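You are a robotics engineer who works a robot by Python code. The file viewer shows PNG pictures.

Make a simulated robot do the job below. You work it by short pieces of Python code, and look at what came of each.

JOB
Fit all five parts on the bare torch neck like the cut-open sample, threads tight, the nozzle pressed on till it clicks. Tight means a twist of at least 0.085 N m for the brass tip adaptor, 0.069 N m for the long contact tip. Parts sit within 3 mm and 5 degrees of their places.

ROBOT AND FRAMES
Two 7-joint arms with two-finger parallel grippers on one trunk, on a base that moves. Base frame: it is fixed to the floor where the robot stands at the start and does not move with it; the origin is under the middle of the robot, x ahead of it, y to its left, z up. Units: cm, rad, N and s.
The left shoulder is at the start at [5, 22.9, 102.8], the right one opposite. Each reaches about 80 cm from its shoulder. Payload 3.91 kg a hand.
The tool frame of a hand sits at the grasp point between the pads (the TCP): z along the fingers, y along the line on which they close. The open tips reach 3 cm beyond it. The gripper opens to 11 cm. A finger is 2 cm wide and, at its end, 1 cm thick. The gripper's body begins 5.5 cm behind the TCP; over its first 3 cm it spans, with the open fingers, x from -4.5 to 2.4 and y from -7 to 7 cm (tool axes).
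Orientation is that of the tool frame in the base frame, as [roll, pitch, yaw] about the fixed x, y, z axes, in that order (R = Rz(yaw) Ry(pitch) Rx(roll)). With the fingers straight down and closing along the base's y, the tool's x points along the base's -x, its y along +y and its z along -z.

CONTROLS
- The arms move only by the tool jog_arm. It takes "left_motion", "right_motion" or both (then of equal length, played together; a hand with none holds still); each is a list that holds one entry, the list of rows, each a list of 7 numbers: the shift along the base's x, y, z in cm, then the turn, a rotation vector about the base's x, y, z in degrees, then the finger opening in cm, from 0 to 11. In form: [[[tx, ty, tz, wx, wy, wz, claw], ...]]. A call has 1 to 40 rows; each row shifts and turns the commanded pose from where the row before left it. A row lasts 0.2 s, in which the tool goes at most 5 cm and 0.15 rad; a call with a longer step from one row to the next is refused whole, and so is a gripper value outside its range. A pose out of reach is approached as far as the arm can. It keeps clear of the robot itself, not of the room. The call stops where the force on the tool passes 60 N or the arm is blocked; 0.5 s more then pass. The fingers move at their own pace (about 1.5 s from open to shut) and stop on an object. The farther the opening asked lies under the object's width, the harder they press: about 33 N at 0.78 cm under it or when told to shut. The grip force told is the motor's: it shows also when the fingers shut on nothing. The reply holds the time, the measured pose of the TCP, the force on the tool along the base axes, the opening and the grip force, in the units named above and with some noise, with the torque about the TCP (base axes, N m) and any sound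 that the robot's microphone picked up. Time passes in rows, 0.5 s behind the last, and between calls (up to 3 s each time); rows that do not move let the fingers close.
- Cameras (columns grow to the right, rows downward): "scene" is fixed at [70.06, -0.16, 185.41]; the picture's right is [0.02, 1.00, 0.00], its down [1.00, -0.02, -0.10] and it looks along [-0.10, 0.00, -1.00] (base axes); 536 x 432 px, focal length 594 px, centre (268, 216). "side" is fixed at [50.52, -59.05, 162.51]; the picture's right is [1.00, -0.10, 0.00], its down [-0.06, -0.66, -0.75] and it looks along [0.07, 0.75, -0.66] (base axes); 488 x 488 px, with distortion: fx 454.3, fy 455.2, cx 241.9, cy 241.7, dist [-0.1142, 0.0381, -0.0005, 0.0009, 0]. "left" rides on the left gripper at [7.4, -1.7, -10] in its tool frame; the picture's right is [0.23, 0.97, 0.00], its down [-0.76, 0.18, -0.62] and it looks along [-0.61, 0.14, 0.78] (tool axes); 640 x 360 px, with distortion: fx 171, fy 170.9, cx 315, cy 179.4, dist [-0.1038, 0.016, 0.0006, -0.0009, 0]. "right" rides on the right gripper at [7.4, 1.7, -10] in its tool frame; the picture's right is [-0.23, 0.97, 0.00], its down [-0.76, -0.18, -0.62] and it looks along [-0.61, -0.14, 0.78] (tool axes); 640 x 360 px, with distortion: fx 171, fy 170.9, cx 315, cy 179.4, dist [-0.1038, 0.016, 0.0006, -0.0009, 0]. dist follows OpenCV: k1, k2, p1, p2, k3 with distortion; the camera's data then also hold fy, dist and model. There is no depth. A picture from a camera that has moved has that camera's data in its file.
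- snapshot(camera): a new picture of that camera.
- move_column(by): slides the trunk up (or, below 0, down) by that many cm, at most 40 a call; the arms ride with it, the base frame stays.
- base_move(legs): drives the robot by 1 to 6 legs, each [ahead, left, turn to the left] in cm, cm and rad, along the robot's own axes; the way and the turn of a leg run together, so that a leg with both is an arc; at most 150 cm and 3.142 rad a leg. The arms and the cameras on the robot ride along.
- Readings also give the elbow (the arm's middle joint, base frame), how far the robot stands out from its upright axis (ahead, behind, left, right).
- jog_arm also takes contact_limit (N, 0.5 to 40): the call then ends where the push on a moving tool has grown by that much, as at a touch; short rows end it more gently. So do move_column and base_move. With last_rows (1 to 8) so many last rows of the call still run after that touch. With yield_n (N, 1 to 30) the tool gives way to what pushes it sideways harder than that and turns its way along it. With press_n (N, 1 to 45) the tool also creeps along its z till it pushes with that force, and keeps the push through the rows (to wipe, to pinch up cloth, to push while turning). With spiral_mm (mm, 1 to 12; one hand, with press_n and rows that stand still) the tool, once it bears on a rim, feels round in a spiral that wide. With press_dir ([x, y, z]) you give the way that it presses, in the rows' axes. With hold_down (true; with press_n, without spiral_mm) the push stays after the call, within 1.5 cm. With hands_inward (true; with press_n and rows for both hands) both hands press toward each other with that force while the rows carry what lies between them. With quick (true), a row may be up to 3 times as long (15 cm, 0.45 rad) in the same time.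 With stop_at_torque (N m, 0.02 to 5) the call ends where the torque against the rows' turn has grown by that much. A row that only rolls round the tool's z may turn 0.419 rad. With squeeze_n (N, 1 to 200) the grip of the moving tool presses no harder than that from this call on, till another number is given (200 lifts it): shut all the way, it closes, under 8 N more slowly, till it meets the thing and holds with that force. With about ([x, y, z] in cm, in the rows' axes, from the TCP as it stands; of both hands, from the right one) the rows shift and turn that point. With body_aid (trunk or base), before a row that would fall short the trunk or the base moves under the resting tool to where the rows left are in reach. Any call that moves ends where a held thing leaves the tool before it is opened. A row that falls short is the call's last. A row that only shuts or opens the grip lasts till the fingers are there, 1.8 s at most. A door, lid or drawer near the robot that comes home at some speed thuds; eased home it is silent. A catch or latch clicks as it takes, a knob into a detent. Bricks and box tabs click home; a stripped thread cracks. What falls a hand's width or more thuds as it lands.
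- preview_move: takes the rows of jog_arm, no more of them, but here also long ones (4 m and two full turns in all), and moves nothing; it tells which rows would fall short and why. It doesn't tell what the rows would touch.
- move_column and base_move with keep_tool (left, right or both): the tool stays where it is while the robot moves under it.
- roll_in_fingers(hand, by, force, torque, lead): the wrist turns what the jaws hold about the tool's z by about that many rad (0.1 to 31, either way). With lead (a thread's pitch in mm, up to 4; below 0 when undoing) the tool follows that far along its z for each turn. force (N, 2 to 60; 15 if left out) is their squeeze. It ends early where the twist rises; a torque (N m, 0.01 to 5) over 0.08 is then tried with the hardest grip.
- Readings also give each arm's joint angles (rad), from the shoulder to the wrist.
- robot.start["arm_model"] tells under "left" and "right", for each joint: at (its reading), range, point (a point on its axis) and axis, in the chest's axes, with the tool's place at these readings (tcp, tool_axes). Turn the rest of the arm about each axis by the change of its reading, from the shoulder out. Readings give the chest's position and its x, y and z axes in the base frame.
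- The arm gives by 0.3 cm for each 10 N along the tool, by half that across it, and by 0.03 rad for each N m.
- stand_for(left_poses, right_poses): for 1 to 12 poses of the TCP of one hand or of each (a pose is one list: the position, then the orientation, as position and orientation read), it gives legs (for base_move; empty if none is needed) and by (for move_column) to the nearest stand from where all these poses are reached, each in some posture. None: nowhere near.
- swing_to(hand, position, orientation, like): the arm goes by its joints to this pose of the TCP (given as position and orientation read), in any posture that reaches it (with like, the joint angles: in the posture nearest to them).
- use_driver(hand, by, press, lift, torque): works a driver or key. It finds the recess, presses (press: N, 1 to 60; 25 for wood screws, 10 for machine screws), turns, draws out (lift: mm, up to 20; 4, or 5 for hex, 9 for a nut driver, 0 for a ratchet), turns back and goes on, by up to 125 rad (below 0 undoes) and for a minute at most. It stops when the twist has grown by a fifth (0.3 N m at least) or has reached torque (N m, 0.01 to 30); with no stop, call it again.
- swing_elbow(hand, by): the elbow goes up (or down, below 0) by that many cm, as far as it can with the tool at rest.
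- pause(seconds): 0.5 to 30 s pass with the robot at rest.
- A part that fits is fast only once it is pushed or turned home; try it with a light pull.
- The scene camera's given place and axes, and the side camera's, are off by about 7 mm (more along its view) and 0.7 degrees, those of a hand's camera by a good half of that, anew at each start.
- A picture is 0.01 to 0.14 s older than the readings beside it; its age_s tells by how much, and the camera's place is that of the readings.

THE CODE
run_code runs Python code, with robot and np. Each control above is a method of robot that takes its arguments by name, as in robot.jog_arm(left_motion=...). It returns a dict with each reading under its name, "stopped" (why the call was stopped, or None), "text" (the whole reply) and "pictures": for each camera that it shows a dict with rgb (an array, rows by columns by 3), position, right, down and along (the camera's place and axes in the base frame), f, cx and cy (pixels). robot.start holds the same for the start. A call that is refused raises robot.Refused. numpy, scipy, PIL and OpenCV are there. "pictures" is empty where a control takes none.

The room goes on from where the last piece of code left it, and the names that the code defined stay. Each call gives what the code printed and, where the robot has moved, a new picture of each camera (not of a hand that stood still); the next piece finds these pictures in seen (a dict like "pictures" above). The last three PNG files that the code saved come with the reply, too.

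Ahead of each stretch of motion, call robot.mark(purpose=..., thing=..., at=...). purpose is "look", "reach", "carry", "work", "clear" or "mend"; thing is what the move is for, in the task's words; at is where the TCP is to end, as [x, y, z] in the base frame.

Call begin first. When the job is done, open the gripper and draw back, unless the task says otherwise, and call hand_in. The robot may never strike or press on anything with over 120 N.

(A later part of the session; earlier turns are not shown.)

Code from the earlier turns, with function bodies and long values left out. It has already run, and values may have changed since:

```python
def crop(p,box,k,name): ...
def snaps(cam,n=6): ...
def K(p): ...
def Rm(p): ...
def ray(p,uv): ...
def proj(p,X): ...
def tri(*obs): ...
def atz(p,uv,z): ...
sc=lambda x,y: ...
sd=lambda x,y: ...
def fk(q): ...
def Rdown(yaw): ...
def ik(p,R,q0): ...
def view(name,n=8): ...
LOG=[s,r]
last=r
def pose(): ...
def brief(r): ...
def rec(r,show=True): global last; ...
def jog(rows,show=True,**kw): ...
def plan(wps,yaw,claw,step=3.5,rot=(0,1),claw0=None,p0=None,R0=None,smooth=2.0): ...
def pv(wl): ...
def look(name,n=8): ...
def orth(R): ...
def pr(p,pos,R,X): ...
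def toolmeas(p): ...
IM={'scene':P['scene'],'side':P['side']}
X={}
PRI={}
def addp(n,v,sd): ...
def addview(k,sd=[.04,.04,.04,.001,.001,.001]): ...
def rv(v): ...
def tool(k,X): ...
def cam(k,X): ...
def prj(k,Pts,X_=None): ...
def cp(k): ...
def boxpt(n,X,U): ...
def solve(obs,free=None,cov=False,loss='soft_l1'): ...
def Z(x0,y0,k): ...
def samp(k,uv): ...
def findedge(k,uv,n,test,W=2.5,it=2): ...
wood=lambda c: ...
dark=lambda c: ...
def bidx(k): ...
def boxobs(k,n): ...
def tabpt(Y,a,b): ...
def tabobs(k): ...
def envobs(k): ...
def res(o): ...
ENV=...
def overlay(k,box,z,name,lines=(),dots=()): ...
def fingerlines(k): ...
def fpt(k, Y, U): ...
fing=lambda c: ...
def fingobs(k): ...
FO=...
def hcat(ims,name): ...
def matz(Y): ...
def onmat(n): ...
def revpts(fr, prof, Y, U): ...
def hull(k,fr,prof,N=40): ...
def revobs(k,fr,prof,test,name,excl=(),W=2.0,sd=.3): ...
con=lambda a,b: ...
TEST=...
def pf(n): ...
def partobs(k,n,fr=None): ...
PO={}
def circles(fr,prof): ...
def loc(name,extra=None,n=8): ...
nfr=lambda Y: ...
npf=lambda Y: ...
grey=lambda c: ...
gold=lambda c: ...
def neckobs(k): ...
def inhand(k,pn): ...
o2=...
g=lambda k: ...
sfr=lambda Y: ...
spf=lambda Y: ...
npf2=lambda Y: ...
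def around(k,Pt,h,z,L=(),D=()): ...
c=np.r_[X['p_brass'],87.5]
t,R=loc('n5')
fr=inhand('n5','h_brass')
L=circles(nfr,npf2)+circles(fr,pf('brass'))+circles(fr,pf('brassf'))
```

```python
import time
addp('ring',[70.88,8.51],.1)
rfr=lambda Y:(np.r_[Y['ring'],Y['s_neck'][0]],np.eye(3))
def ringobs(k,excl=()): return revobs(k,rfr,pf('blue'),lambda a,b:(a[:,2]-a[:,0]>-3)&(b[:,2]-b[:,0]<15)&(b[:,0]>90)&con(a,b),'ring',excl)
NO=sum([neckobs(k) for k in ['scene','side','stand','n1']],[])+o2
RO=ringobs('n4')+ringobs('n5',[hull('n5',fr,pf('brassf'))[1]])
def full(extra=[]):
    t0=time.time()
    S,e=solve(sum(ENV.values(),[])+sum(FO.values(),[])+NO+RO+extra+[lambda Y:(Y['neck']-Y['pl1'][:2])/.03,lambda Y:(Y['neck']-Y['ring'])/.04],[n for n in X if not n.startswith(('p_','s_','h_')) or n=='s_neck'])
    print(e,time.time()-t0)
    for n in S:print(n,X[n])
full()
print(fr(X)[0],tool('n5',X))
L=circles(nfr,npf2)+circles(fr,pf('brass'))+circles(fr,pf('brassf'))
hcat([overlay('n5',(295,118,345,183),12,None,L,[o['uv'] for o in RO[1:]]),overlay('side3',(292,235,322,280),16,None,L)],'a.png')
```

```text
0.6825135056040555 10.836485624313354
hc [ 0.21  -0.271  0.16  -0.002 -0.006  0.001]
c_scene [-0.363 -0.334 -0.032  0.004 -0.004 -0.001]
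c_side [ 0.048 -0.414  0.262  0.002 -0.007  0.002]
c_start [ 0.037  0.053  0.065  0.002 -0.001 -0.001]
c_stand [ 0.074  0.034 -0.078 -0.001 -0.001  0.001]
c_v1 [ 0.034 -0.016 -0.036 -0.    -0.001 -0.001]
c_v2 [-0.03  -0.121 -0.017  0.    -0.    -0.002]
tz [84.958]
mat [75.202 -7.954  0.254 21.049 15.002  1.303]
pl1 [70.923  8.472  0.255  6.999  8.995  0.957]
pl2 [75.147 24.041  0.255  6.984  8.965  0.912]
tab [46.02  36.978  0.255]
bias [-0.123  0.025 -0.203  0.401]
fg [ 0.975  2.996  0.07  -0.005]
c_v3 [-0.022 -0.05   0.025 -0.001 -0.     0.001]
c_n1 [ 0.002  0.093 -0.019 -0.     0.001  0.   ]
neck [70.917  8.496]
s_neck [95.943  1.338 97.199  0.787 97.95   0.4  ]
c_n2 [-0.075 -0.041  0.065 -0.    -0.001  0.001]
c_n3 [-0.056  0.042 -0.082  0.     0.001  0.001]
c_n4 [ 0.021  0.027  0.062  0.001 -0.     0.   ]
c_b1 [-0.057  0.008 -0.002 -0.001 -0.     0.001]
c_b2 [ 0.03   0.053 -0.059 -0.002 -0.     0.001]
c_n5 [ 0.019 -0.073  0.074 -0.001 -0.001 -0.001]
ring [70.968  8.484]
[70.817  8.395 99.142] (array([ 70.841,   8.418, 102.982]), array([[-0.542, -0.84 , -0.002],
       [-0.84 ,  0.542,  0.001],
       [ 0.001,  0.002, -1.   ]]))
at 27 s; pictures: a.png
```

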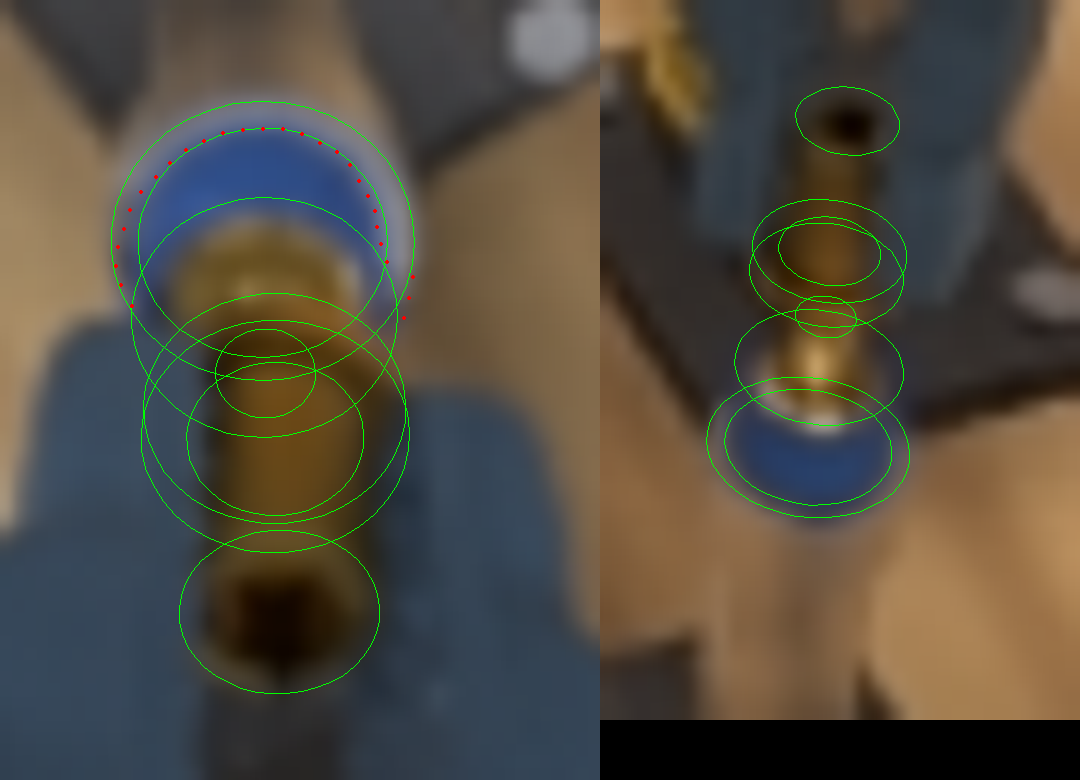

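```python
robot.mark(purpose='carry',thing='brass tip adaptor',at=[70.93,8.51,101.9])
jog([[.08,.09,-.35,0,0,0,0],[0,0,-.2,0,0,0,0]],show=False)
t,R=loc('n6');fr=inhand('n6','h_brass');d=X['neck']-fr(X)[0][:2];print('off',d,fr(X)[0])
if np.linalg.norm(d)<.12:
    jog([[0,0,0,0,0,0,0]]*3,press_n=6,spiral_mm=2)
    t,R=loc('n7');fr=inhand('n7','h_brass');print(fr(X)[0])
    IM['side3']=dict(snaps('side',6),base='side')
    L=circles(nfr,npf2)+circles(fr,pf('brass'))+circles(fr,pf('brassf'))
    hcat([overlay('n7',(295,118,345,183),12,None),overlay('n7',(295,118,345,183),12,None,L),overlay('side3',(292,235,322,280),12,None)],'a.png')
```

```text
n6 tool [ 70.966   8.55  102.49 ] corr [-0.077 -0.041  0.087 -0.001 -0.    -0.   ] sd [0.018 0.015 0.017] z axis [-0.004  0.003 -1.   ] [('mat', 43, 0.08), ('pl1', 37, 0.13), ('tab', 18, 0.07), ('tab', 8, 0.08)]
off [-0.019 -0.039] [70.935  8.534 98.65 ]
t: 40.2
left_position: [71.09, 8.68, 101.38]
left_orientation: [-3.138, -0.011, -2.134]
left_contact_force: [0.7, -3.8, -1.4]
left_mean force: [0.9, 1.12, 5.2]
left_ft_torque: [-0.06, 0.02, 0.0]
left_gripper_width: 1.29
left_gripper_force: 20.4
left_joint angles: [2.372, 1.147, -2.026, 1.705, -1.213, 1.808, -1.306]
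left joints allow a turn about the tool's z of: [1.745, -4.363]
the left tool went since the first touch: [0.01, 0.03, -0.06]
chest position: [20.32, -14.76, 102.9]
stopped in row 3 (left hand): it sank and bears again, or is held from two sides; the commanded pose is now the measured one
n7 tool [ 70.965   8.558 101.494] corr [-0.055 -0.118  0.044 -0.001 -0.    -0.002] sd [0.017 0.014 0.017] z axis [-0.003 -0.01  -1.   ] [('mat', 46, 0.07), ('pl1', 37, 0.12), ('tab', 18, 0.11), ('tab', 6, 0.11)]
[70.938  8.493 97.654]
at 40 s; pictures: scene, left, side, a.png
```

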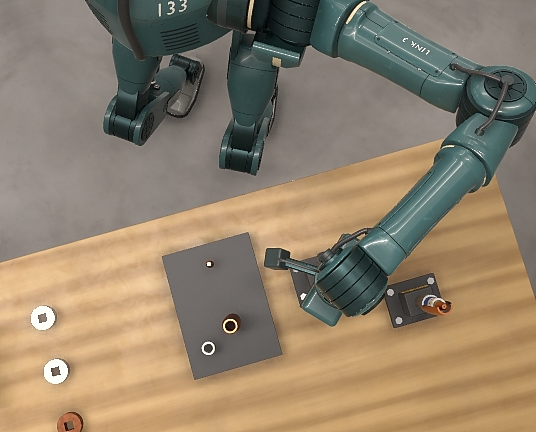

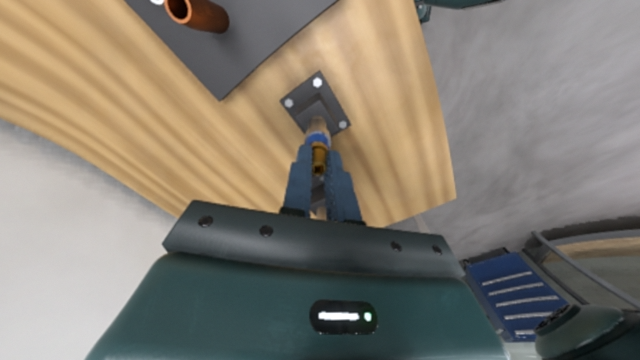

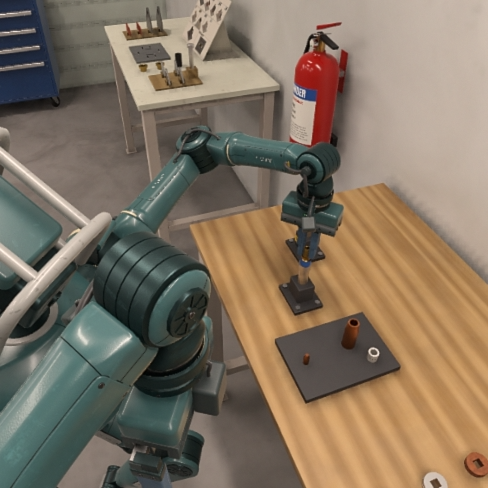

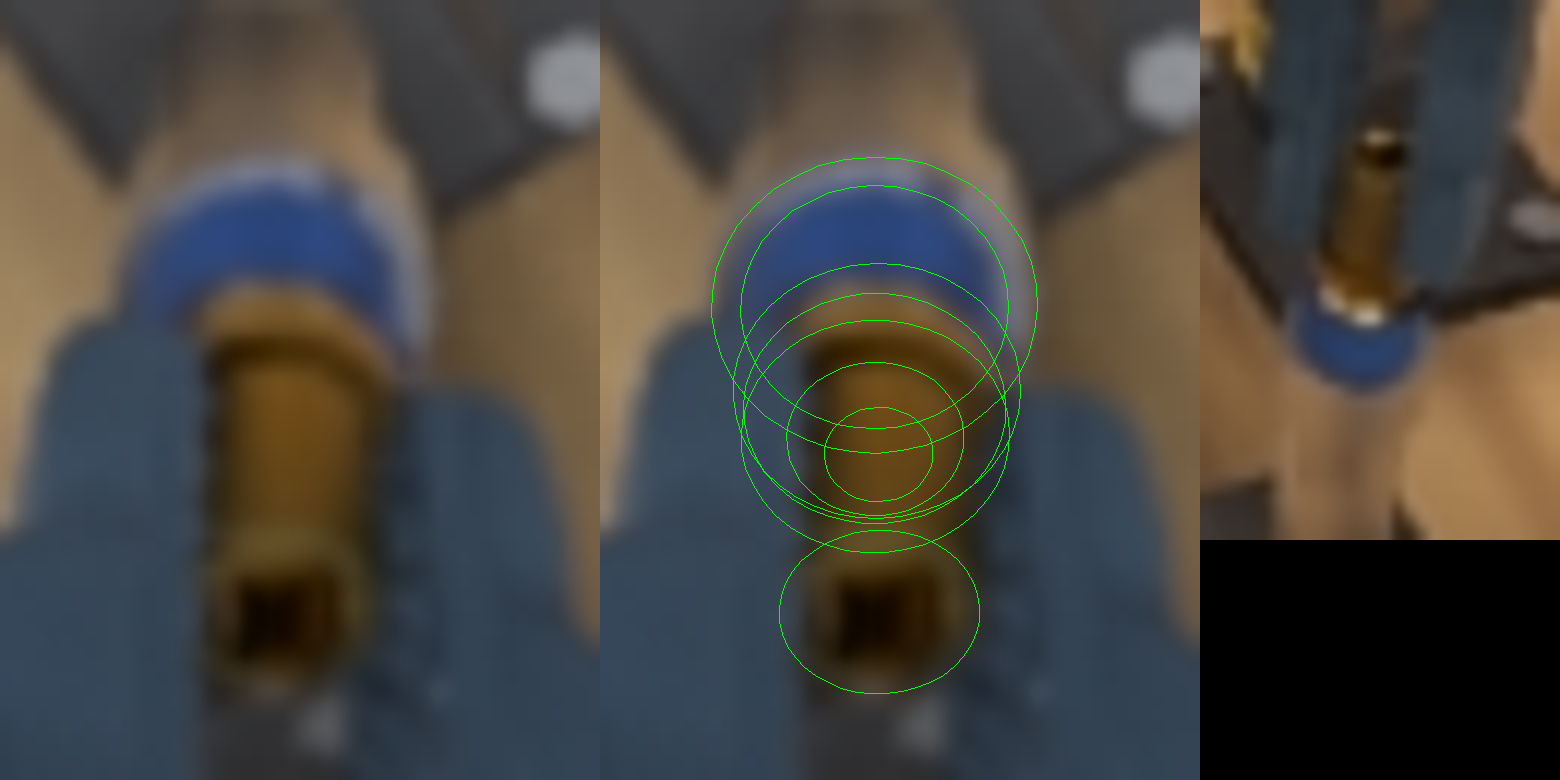

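```python
robot.mark(purpose='work',thing='brass tip adaptor',at=[70.95,8.52,101.25])
jog([[-.01,-.06,-.05,0,0,0,0]])
rec(robot.roll_in_fingers(hand='left',by=25,force=20,torque=0.11,lead=1.0))
t,R=loc('n8')
IM['side3']=dict(snaps('side',6),base='side')
afr=lambda Y:(np.r_[Y['neck'],97.4],np.eye(3))
L=circles(nfr,npf2)[:3]+circles(afr,pf('brass'))+circles(afr,pf('brassf'))
hcat([overlay('n8',(295,118,345,183),12,None),overlay('n8',(295,118,345,183),12,None,L),overlay('side3',(292,235,322,280),12,None)],'a.png')
```

```text
t: 40.5
left_position: [71.09, 8.68, 101.38]
left_orientation: [-3.138, -0.011, -2.134]
left_contact_force: [1.1, -2.4, 2.0]
left_ft_torque: [0.01, 0.06, 0.03]
left_gripper_width: 1.29
left_gripper_force: 20.1
left_joint angles: [2.372, 1.147, -2.026, 1.705, -1.215, 1.806, -1.306]
left joints allow a turn about the tool's z of: [1.745, -4.363]
chest position: [20.31, -14.77, 102.91]
t: 71.5
left_position: [71.01, 8.4, 101.3]
left_orientation: [3.136, -0.004, 2.377]
left_contact_force: [3.3, 1.8, 0.2]
left_ft_torque: [0.03, -0.02, -0.01]
left_gripper_width: 1.32
left_gripper_force: 19.7
left_joint angles: [1.843, 1.164, -1.349, 1.714, -1.388, 2.025, -3.007]
chest position: [20.34, -14.72, 102.89]
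fingers rolled: 7.714
strokes: 8
stopped: the arm has no room for the strokes
n8 tool [ 70.946   8.473 101.265] corr [-0.074  0.008  0.009 -0.     0.001 -0.   ] sd [0.014 0.012 0.009] z axis [ 0.001  0.007 -1.   ] [('mat', 57, 0.1), ('pl1', 32, 0.2), ('pl2', 41, 0.12), ('tab', 19, 0.33), ('tab', 4, 0.26)]
at 72 s; pictures: scene, left, side, a.png
```

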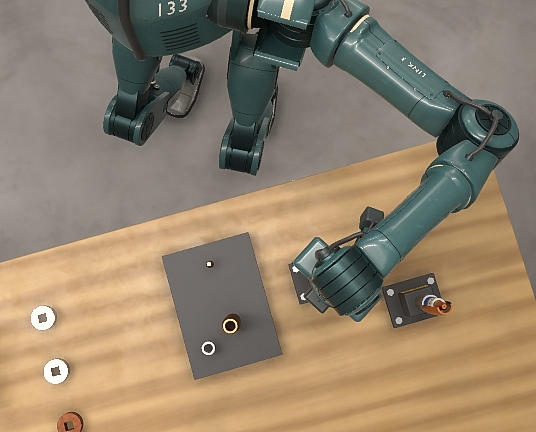

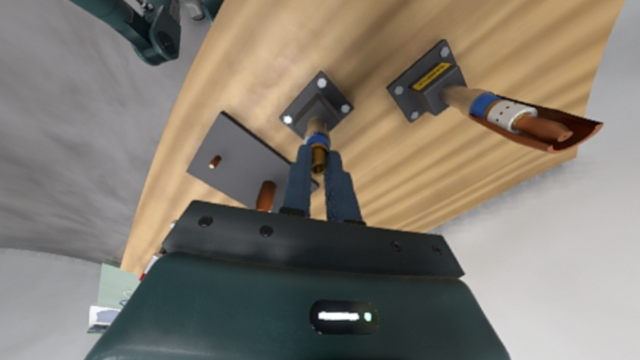

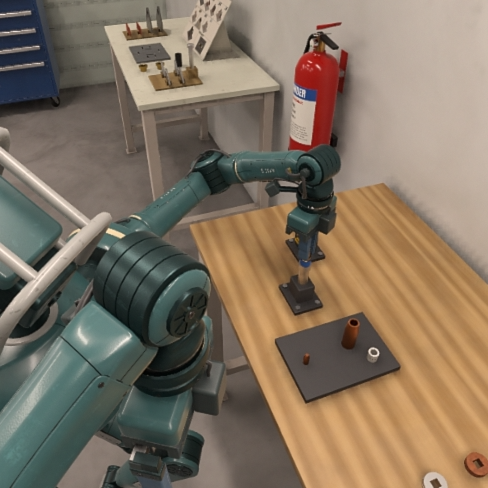

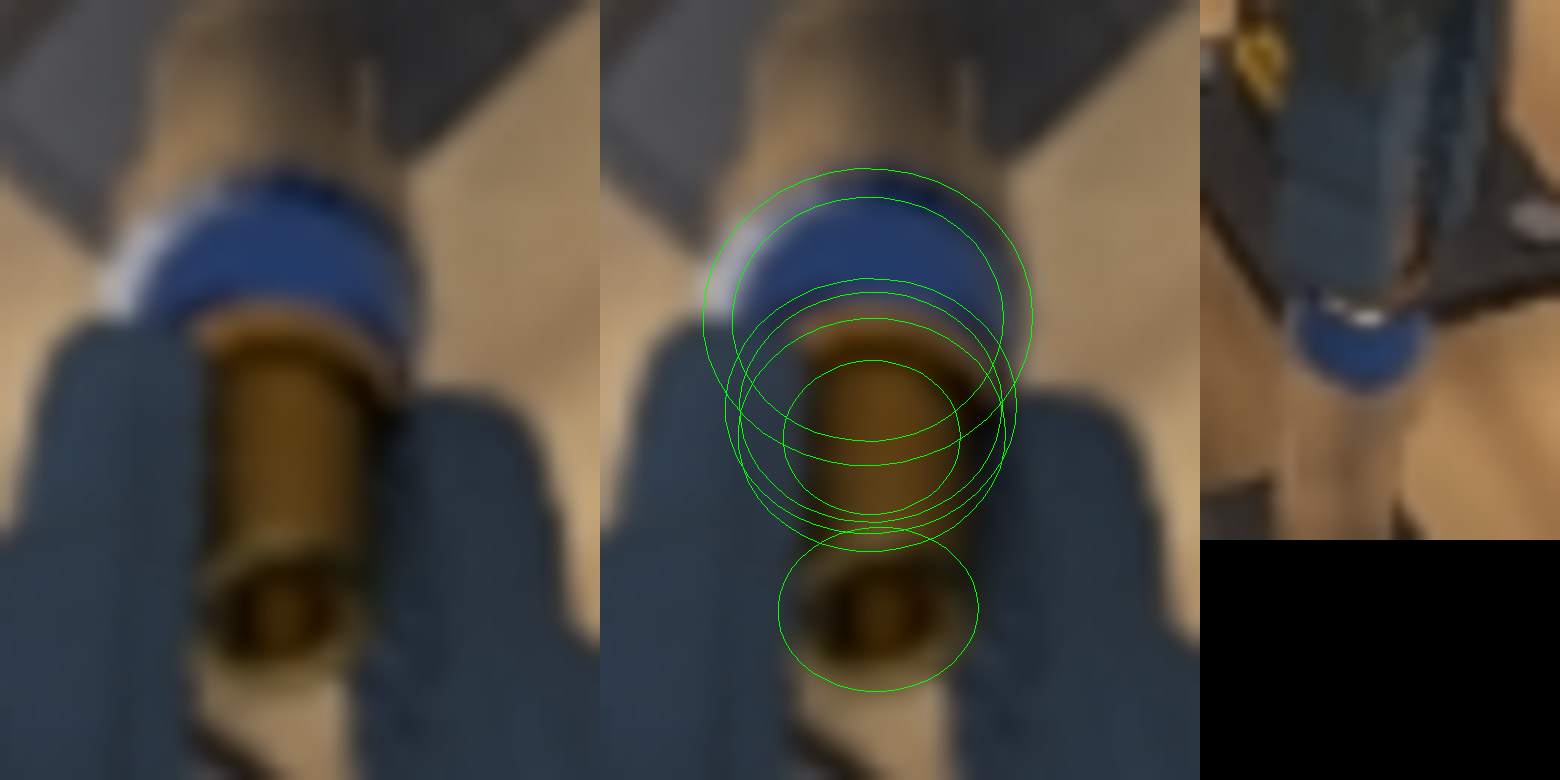

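```python
print(last['text'])
print([l['left_elbow'] for l in LOG[-4:]])
r=robot.preview_move(left_motion=[[[0,0,0,0,0,23,2.2]]*7]);print(r)
spf=lambda Y:[(95.95,1.1),(97.4,1.1),(97.8,1.0),(99.9,1.0),(102.7,.35)]
overlay('n8',(440,70,610,165),8,'a.png');overlay('n8',(440,70,610,165),8,'b.png',circles(sfr,spf))
c=np.r_[X['p_white'],87.3];wl=circles(onmat('white'),lambda Y:[(0,1.02),(1.05,1.02),(2.1,1.02)])
hcat([around('b2',c,22,12),around('b2',c,22,12,wl),around('v3',c,22,12,wl)],'c.png')
```

```text
t: 71.5
left_position: [71.01, 8.4, 101.3]
left_orientation: [3.136, -0.004, 2.377]
left_contact_force: [3.3, 1.8, 0.2]
left_ft_torque: [0.03, -0.02, -0.01]
left_gripper_width: 1.32
left_gripper_force: 19.7
left_joint angles: [1.843, 1.164, -1.349, 1.714, -1.388, 2.025, -3.007]
left_elbow: [52.48, 28.24, 107.02]
right_position: [46.71, -38.13, 121.81]
right_orientation: [3.141, -0.001, 2.843]
right_contact_force: [-0.2, -0.4, -0.4]
right_ft_torque: [0.02, 0.0, -0.01]
right_gripper_width: 11.03
right_gripper_force: 0.0
right_joint angles: [2.639, 0.55, -1.742, 1.497, -0.656, 2.009, -2.061]
right_elbow: [27.02, -56.06, 126.52]
trunk travel left (down, up): [-24.8, 25.5]
robot x, y, heading: [20.09, -15.09, -0.299]
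stands out: [46.4, 29.5, 57.0, 44.1]
chest position: [20.34, -14.72, 102.89]
chest axes: [[0.956, -0.2932, -0.0003], [0.2932, 0.956, -0.0004], [0.0004, 0.0003, 1.0]]
fingers rolled: 7.714
strokes: 8
stopped: the arm has no room for the strokes
[[49.69, 28.45, 113.71], [49.98, 28.63, 112.59], [49.98, 28.63, 112.59], [52.48, 28.24, 107.02]]
{'stopped': None, 'text': 'every row is in reach', 'every row is in reach': '', 'pictures': {}}
at 72 s; pictures: scene, side, a.png, b.png, c.png
```

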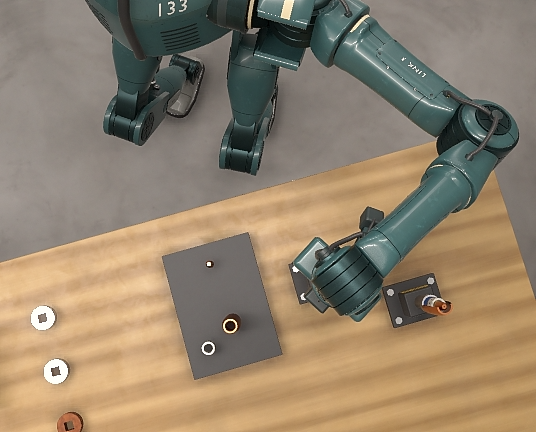

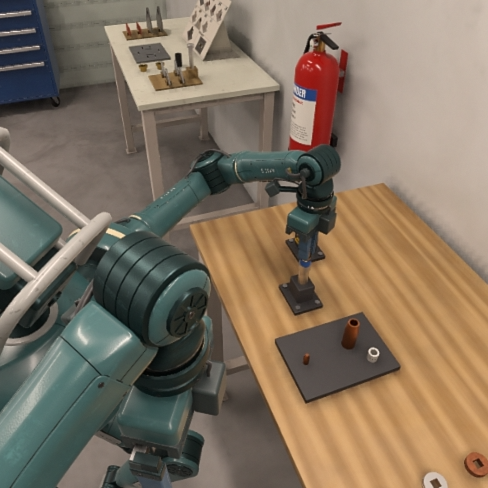

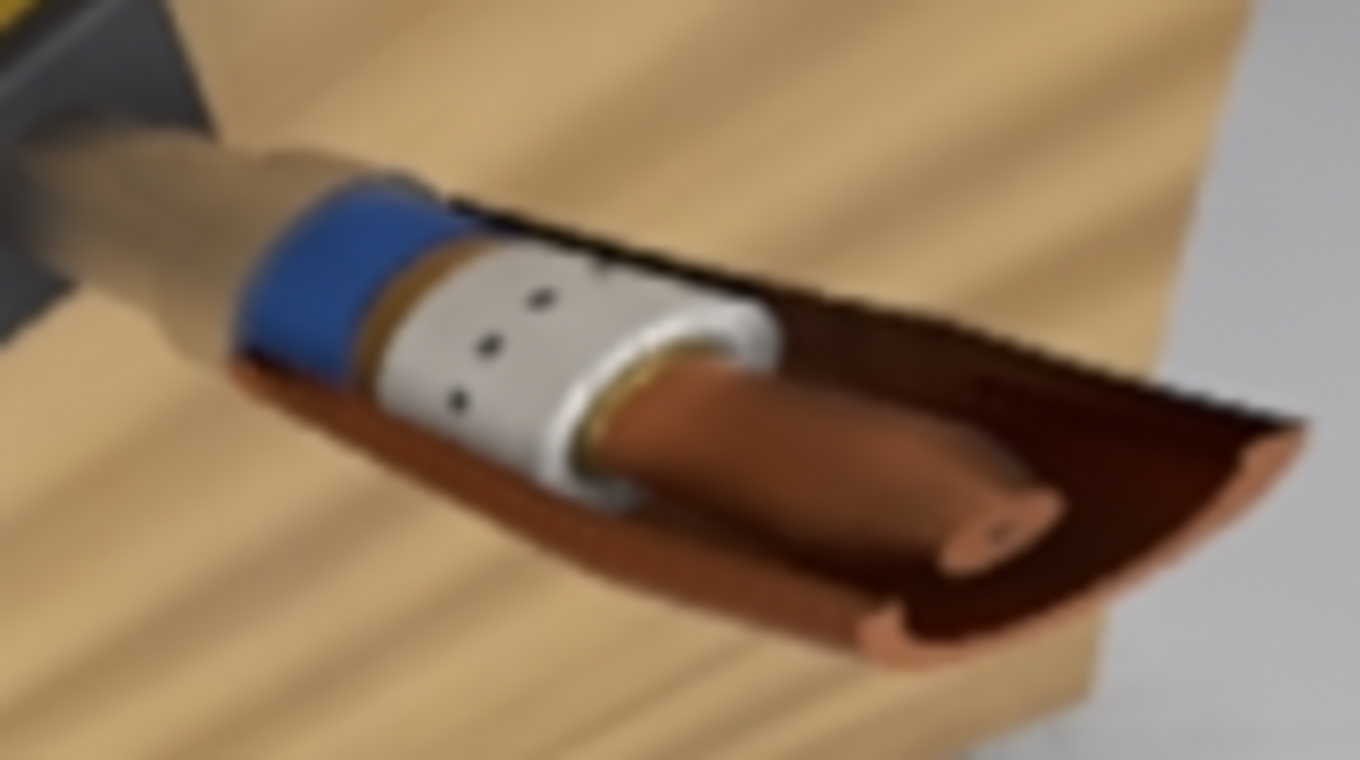

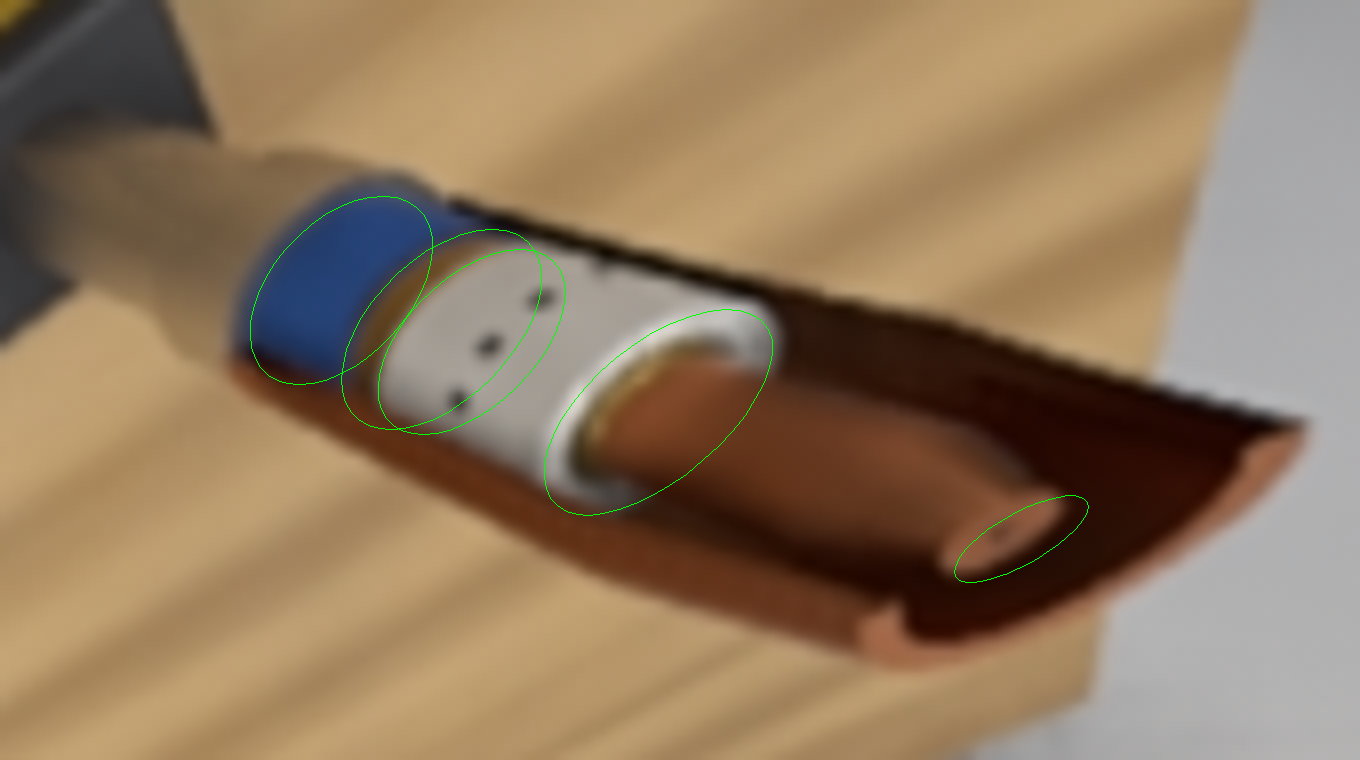

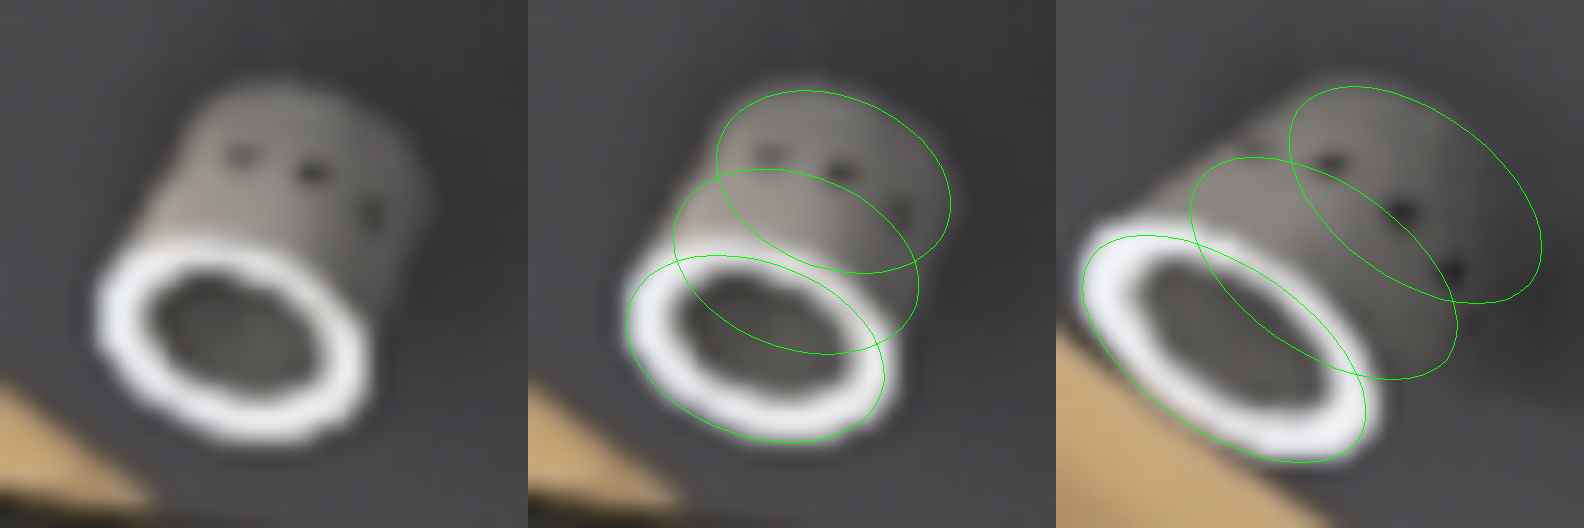

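```python
robot.mark(purpose='work',thing='brass tip adaptor',at=[70.94,8.5,101.27])
jog([[0,0,0,0,0,0,2.3]]+[[0,0,0,0,0,22.5,2.3]]*8)
if last['left_joint angles'][5]>1.9:
    rec(robot.swing_elbow(hand='left',by=10))
print(last['left_elbow'])
t,R=loc('n9')
L=circles(nfr,npf2)[:3]+circles(afr,pf('brass'))+circles(afr,pf('brassf'))
hcat([overlay('n9',(295,118,345,183),12,None),overlay('n9',(295,118,345,183),12,None,L+fingerlines('n9'))],'a.png')
```

```text
t: 74.0
left_position: [70.98, 8.38, 101.31]
left_orientation: [3.137, -0.003, -0.772]
left_contact_force: [0.2, 0.9, 0.3]
left_ft_torque: [-0.02, -0.02, 0.0]
left_gripper_width: 2.32
left_gripper_force: 0.0
left_joint angles: [2.009, 1.178, -1.562, 1.712, -1.33, 1.95, 0.11]
left joints allow a turn about the tool's z of: [3.142, -2.793]
chest position: [20.31, -14.74, 102.94]
t: 75.6
left_position: [70.97, 8.38, 101.33]
left_orientation: [3.138, -0.004, -0.776]
left_contact_force: [-0.4, -0.8, 0.4]
left_ft_torque: [0.01, 0.03, 0.02]
left_gripper_width: 2.32
left_gripper_force: 0.1
left_joint angles: [2.728, 0.993, -2.546, 1.714, -1.033, 1.593, -0.044]
chest position: [20.29, -14.76, 102.93]
[47.22, 27.26, 118.93]
n9 tool [ 70.894   8.371 101.321] corr [-0.057 -0.023  0.016  0.001  0.001 -0.001] sd [0.015 0.011 0.01 ] z axis [-0.002 -0.003 -1.   ] [('mat', 49, 0.09), ('pl1', 38, 0.09), ('pl2', 41, 0.07), ('tab', 17, 0.3), ('tab', 7, 0.31)]
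at 76 s; pictures: scene, left, side, a.png
```

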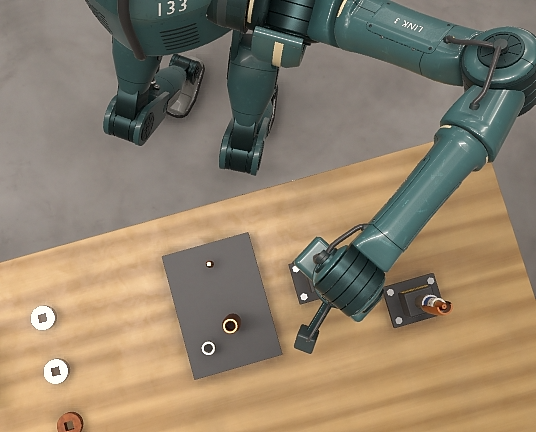

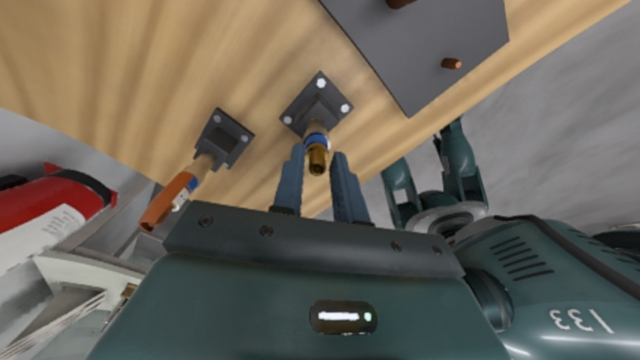

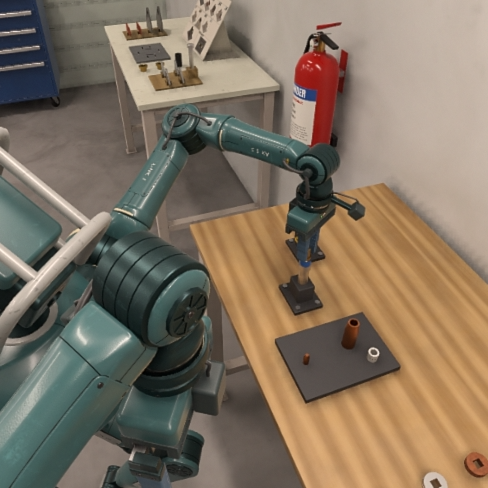

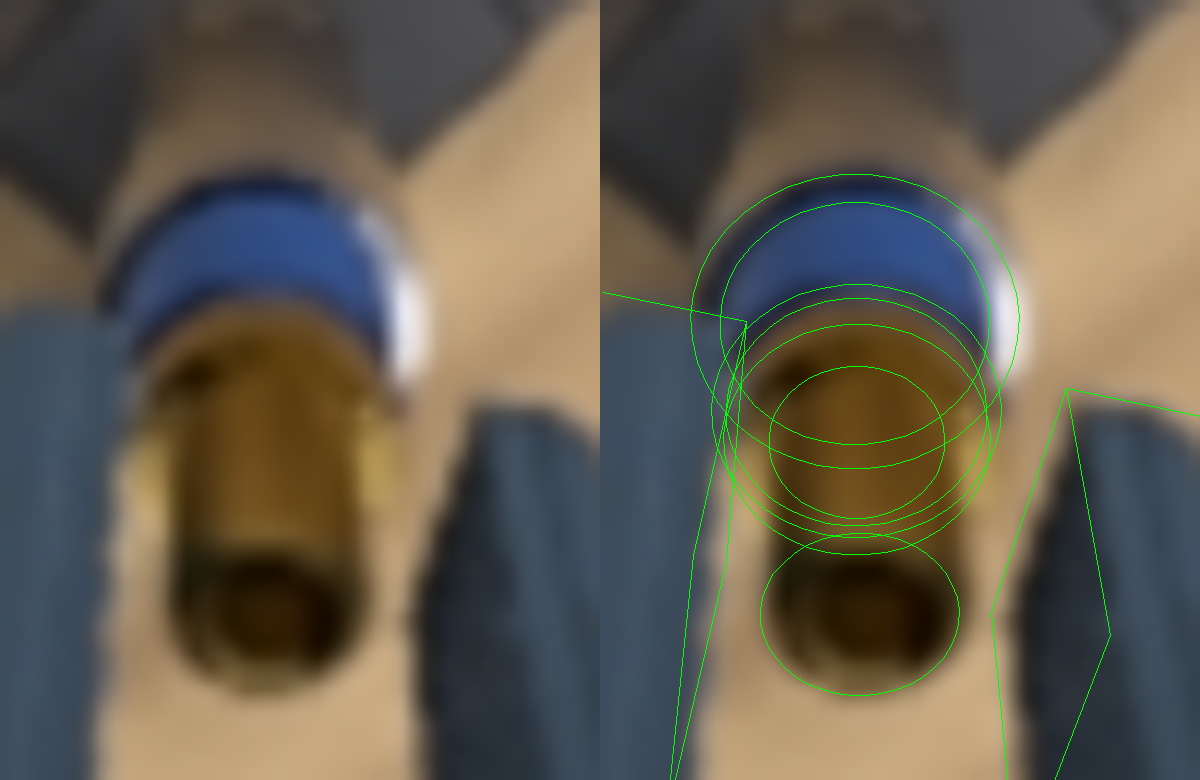

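```python
addp('ad',[70.92,8.5,97.4],[.1,.1,.1])
afr=lambda Y:(Y['ad'],np.eye(3))
AO=revobs('n9',afr,pf('brass'),lambda a,b:(a[:,0]<110)&(b[:,0]>130)&con(a,b),'ad',[hull('n9',afr,pf('brassf'))[1]])
full(AO+[lambda Y:(Y['ad'][:2]-Y['neck'])/.02])
t,R=tool('n9',X);print(t,R[:,2],tool('n8',X)[0],tool('n7',X)[0])
print('axis at grip',t+R[:,2]*2,'adaptor',X['ad'])
```

```text
0.68057330962962 9.378611087799072
hc [ 0.22  -0.265  0.138 -0.002 -0.007  0.002]
c_scene [-0.466 -0.388 -0.008  0.005 -0.005 -0.001]
c_side [ 0.007 -0.431  0.241  0.003 -0.007  0.002]
c_start [ 0.039  0.073  0.067  0.002 -0.001 -0.   ]
c_stand [ 0.081  0.039 -0.085 -0.    -0.001  0.001]
c_v1 [ 0.052 -0.01  -0.053 -0.    -0.001 -0.001]
c_v2 [-0.013 -0.112 -0.03   0.     0.    -0.002]
tz [84.968]
mat [75.22  -7.947  0.254 21.07  15.026  1.292]
pl1 [70.948  8.489  0.255  7.034  9.035  0.906]
pl2 [75.169 24.066  0.256  6.99   9.002  0.927]
tab [46.046 37.     0.255]
bias [-0.158 -0.038 -0.228  0.406]
fg [ 0.979  2.984  0.071 -0.006]
c_v3 [-0.005 -0.043  0.01  -0.001 -0.     0.001]
c_n1 [ 0.019  0.102 -0.026  0.     0.001  0.   ]
neck [70.925  8.5  ]
s_neck [95.969  1.337 97.199  0.787 97.95   0.4  ]
c_n2 [-0.057 -0.031  0.058 -0.    -0.001  0.001]
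c_n3 [-0.038  0.053 -0.09   0.     0.001  0.001]
c_n4 [ 0.038  0.037  0.055  0.001 -0.     0.   ]
c_b1 [-0.04   0.01  -0.016 -0.    -0.     0.001]
c_b2 [ 0.047  0.055 -0.074 -0.001 -0.     0.001]
c_n5 [ 0.032 -0.058  0.067 -0.001 -0.001 -0.   ]
ring [70.978  8.49 ]
c_n6 [-0.062 -0.026  0.078 -0.001 -0.    -0.   ]
c_n7 [-0.039 -0.104  0.034 -0.001 -0.    -0.002]
c_n8 [-0.051  0.026  0.004  0.     0.001 -0.   ]
c_n9 [-0.028 -0.     0.007  0.     0.001 -0.   ]
ad [70.917  8.486 97.369]
[ 70.923   8.393 101.312] [-0.002 -0.003 -1.   ] [ 70.969   8.491 101.26 ] [ 70.981   8.572 101.484]
axis at grip [70.919  8.387 99.312] adaptor [70.917  8.486 97.369]
at 76 s; pictures: none, as the robot has not moved
```

```python
jog([[0,.115,-.04,0,0,0,2.0]],show=False)
rec(robot.roll_in_fingers(hand='left',by=15,force=20,torque=0.11,lead=1.0))
t,R=loc('n10')
L=circles(nfr,npf2)[:3]+circles(afr,pf('brass'))+circles(afr,pf('brassf'))
hcat([overlay('n10',(295,118,345,183),12,None),overlay('n10',(295,118,345,183),12,None,L+fingerlines('n10'))],'a.png')
```

```text
t: 105.6
left_position: [70.86, 8.64, 101.0]
left_orientation: [3.141, -0.01, -2.848]
left_contact_force: [-0.8, -1.0, -0.2]
left_mean force: [-0.25, 0.12, 0.04]
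left_ft_torque: [-0.03, 0.03, 0.0]
left_gripper_width: 2.23
left_gripper_force: 0.1
left_joint angles: [1.803, 1.166, -1.307, 1.709, -1.391, 2.03, -1.953]
chest position: [20.3, -14.81, 102.86]
fingers rolled: 11.065
strokes: 6
stopped: the twist at the wrist rose to the torque asked for
n10 tool [ 70.982   8.553 101.031] corr [ 0.04  -0.023  0.044 -0.    -0.001 -0.   ] sd [0.014 0.011 0.008] z axis [-0.007 -0.003 -1.   ] [('mat', 69, 0.08), ('pl1', 35, 0.11), ('pl2', 25, 0.14), ('tab', 11, 0.03), ('tab', 16, 0.14)]
at 106 s; pictures: scene, left, side, a.png
```

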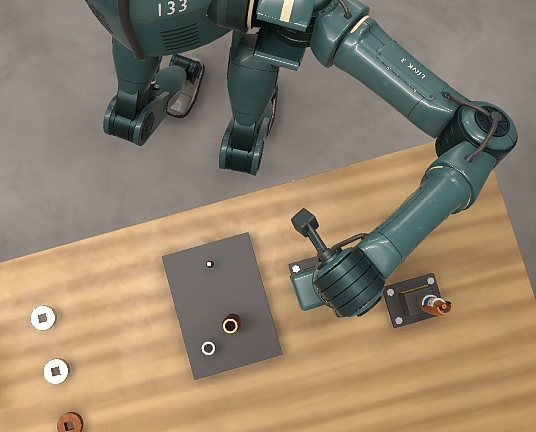

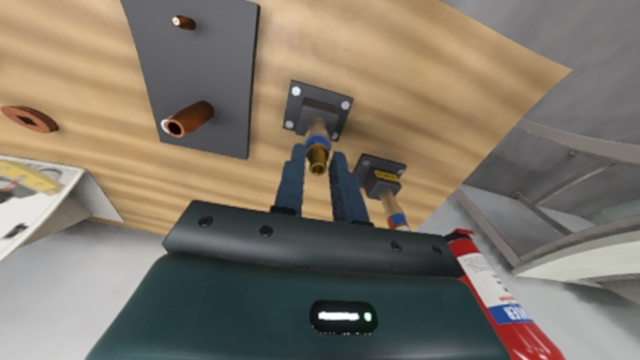

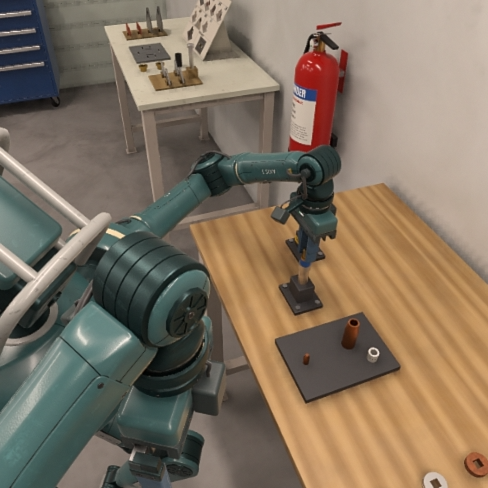

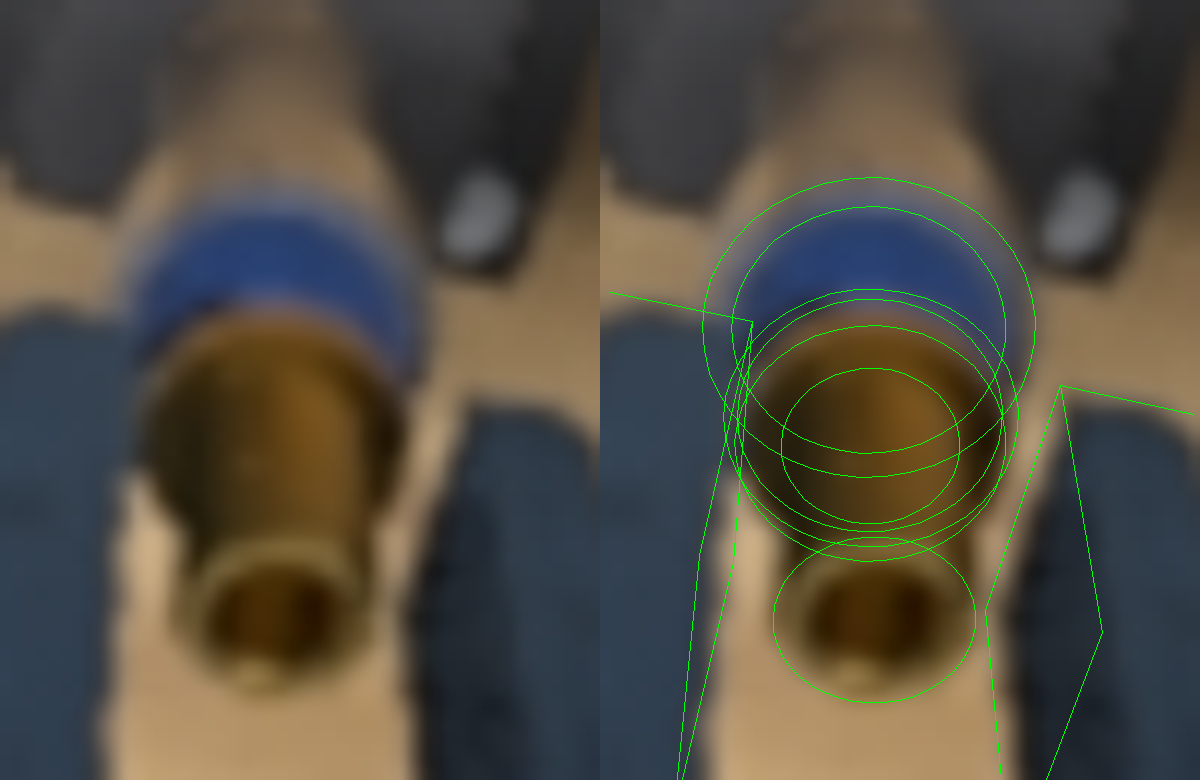

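```python
robot.mark(purpose='clear',thing='brass tip adaptor',at=[70.95,8.55,110])
rec(robot.move_column(by=9))
t,R=loc('n11')
for n in ['white','tip','noz']:
    for it in range(2):
        PO[n]=sum([partobs(k,n) for k in ['scene','side','stand','v2','v3']+(['n1','n3','n4'] if n!='white' else [])+(['b1','b2'] if n!='noz' else [])+(['n8','n9'] if n=='tip' else [])],[])
        S,e=solve(PO[n],['p_'+n,'s_'+n])
    print(n,X['p_'+n],X['s_'+n])
IM['side3']=dict(snaps('side',6),base='side')
L=circles(nfr,npf2)[:3]+circles(afr,pf('brass'))+circles(afr,pf('brassf'))
c=np.r_[X['neck'],98]
hcat([around('n11',c,20,12),around('n11',c,20,12,L),overlay('side3',(292,240,322,280),12,None)],'a.png')
pv([([81.5,-9.5,100],.0),([82,-10,89.6],.0)])
pv([([81.5,-9.5,100],-.3),([82,-10,89.6],-.3)])
pv([([81.5,-9.5,100],1.7),([82,-10,89.6],1.7)])
```

```text
t: 107.3
left_position: [71.05, 8.67, 110.0]
left_orientation: [3.141, -0.01, -2.848]
left_contact_force: [-0.2, -0.8, 0.9]
left_ft_torque: [0.01, 0.04, 0.0]
left_gripper_width: 2.23
left_gripper_force: 0.1
left_joint angles: [1.812, 1.166, -1.318, 1.707, -1.389, 2.028, -1.953]
chest position: [20.31, -14.8, 111.78]
n11 tool [ 71.049   8.571 109.985] corr [-0.034 -0.04   0.003  0.    -0.    -0.001] sd [0.021 0.018 0.012] z axis [-0.009 -0.002 -1.   ] [('mat', 82, 0.12), ('pl1', 41, 0.13), ('pl2', 32, 0.17), ('tab', 13, 0.07), ('tab', 18, 0.19)]
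white [ 81.977 -10.04 ] [2.112 1.026 0.75 ]
tip [68.441 -9.706] [2.68  0.567 1.87  0.315]
noz [78.047 -6.151] [6.563 1.375 4.623 1.087 0.8  ]
every row is in reach
every row is in reach
every row is in reach
at 107 s; pictures: scene, right, left, side, a.png
```

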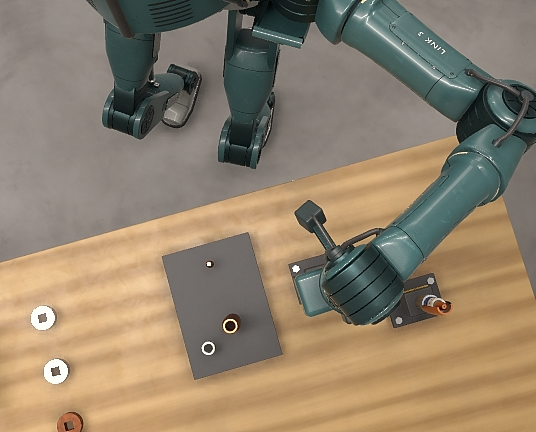

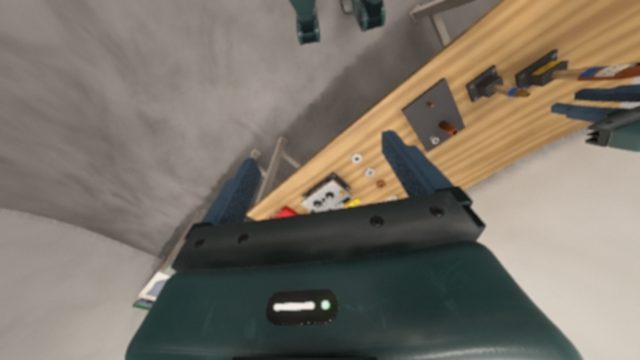

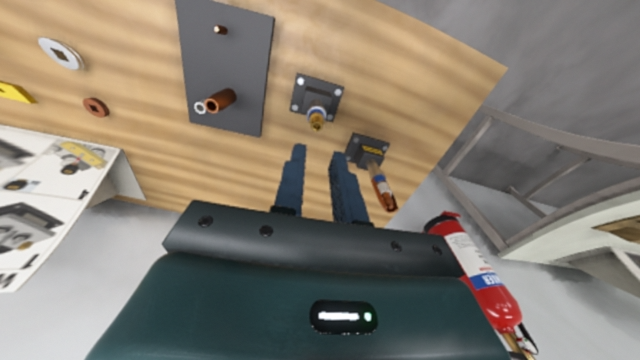

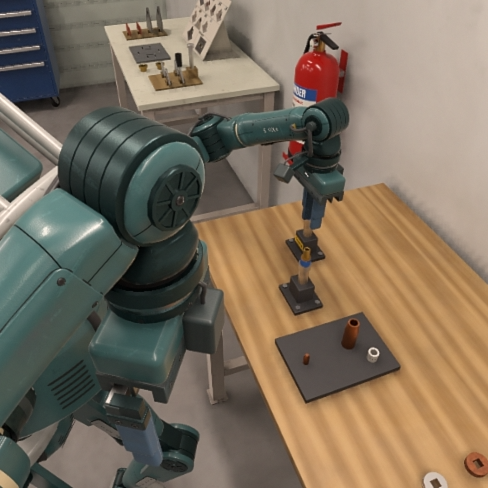

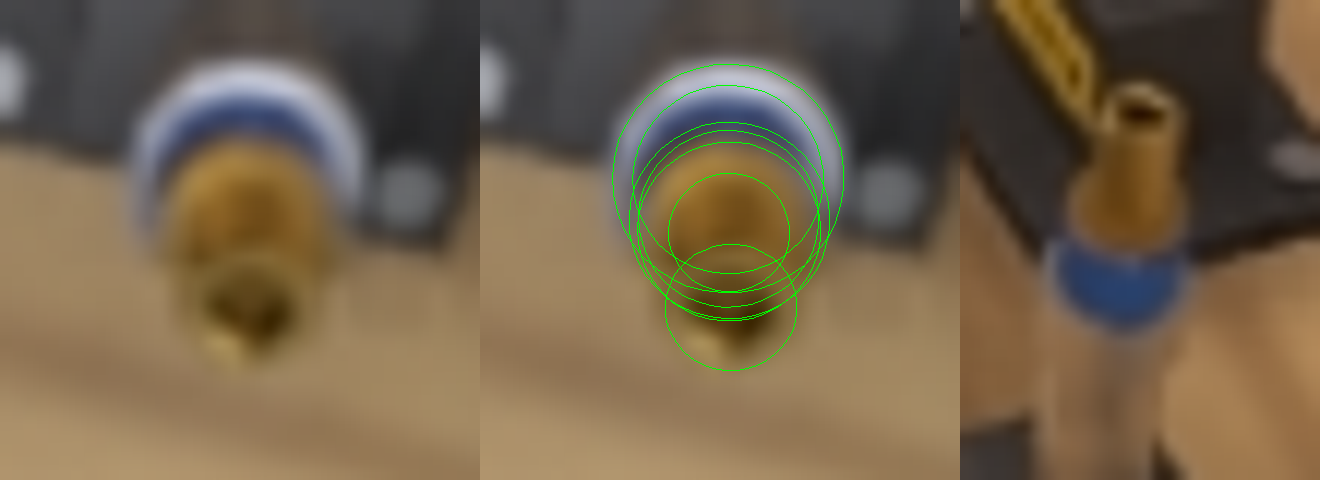

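```python
robot.mark(purpose='reach',thing='white gas diffuser',at=[81.98,-10.04,89.85])
jog(plan([[81.9,-9.9,100],[*X['p_white'],92.3]],0.0,3.3,p0=t,R0=R,rot=(0,.7),smooth=3,step=4.5))
t,R=loc('w1',lambda k:partobs(k,'white'))
print(last['left_elbow'])
d=X['p_white']-t[:2];print(d)
assert np.linalg.norm(d)<.4
jog(plan([[*X['p_white'],89.85]],0.0,3.0,p0=t,R0=R,step=1.2))
t,R=loc('w2',lambda k:partobs(k,'white'))
hw=R.T@(np.r_[X['p_white'],matz(X)]-t);print(hw)
c=np.r_[X['p_white'],87.3];L=circles(onmat('white'),pf('white'))
hcat([around('w2',c,30,12),around('w2',c,30,12,L+fingerlines('w2'))],'a.png')
```

```text
t: 109.7
left_position: [81.96, -10.04, 92.48]
left_orientation: [-3.139, 0.004, -3.136]
left_contact_force: [0.4, 0.5, 0.4]
left_ft_torque: [0.0, -0.01, -0.02]
left_gripper_width: 3.35
left_gripper_force: 0.1
left_joint angles: [1.573, 0.588, -1.587, 1.206, -1.566, 1.553, -2.222]
left joints allow a turn about the tool's z of: [0.698, -5.236]
chest position: [20.28, -14.8, 111.83]
w1 tool [ 81.97  -10.011  92.354] corr [-0.021  0.015 -0.041 -0.    -0.001 -0.001] sd [0.011 0.005 0.011] z axis [ 0.005 -0.001 -1.   ] [('mat', 50, 0.13), ('pl1', 32, 0.28), ('pl2', 30, 0.09), ('white', 52, 0.22)]
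[62.01, 12.72, 111.93]
[ 0.007 -0.028]
t: 110.6
left_position: [82.01, -10.0, 89.86]
left_orientation: [-3.139, -0.004, 3.138]
left_contact_force: [-0.4, 0.2, -1.0]
left_ft_torque: [0.0, -0.02, 0.03]
left_gripper_width: 3.02
left_gripper_force: 0.1
left_joint angles: [1.529, 0.579, -1.597, 1.189, -1.58, 1.515, -2.238]
left joints allow a turn about the tool's z of: [0.698, -5.236]
chest position: [20.29, -14.79, 111.83]
w2 tool [ 82.025 -10.088  89.754] corr [-0.037 -0.04  -0.069  0.001 -0.    -0.   ] sd [0.009 0.004 0.009] z axis [-0.005 -0.002 -1.   ] [('mat', 41, 0.14), ('pl1', 24, 0.11), ('pl2', 24, 0.07), ('white', 54, 0.14)]
[0.03  0.054 3.495]
at 111 s; pictures: scene, left, side, a.png
```

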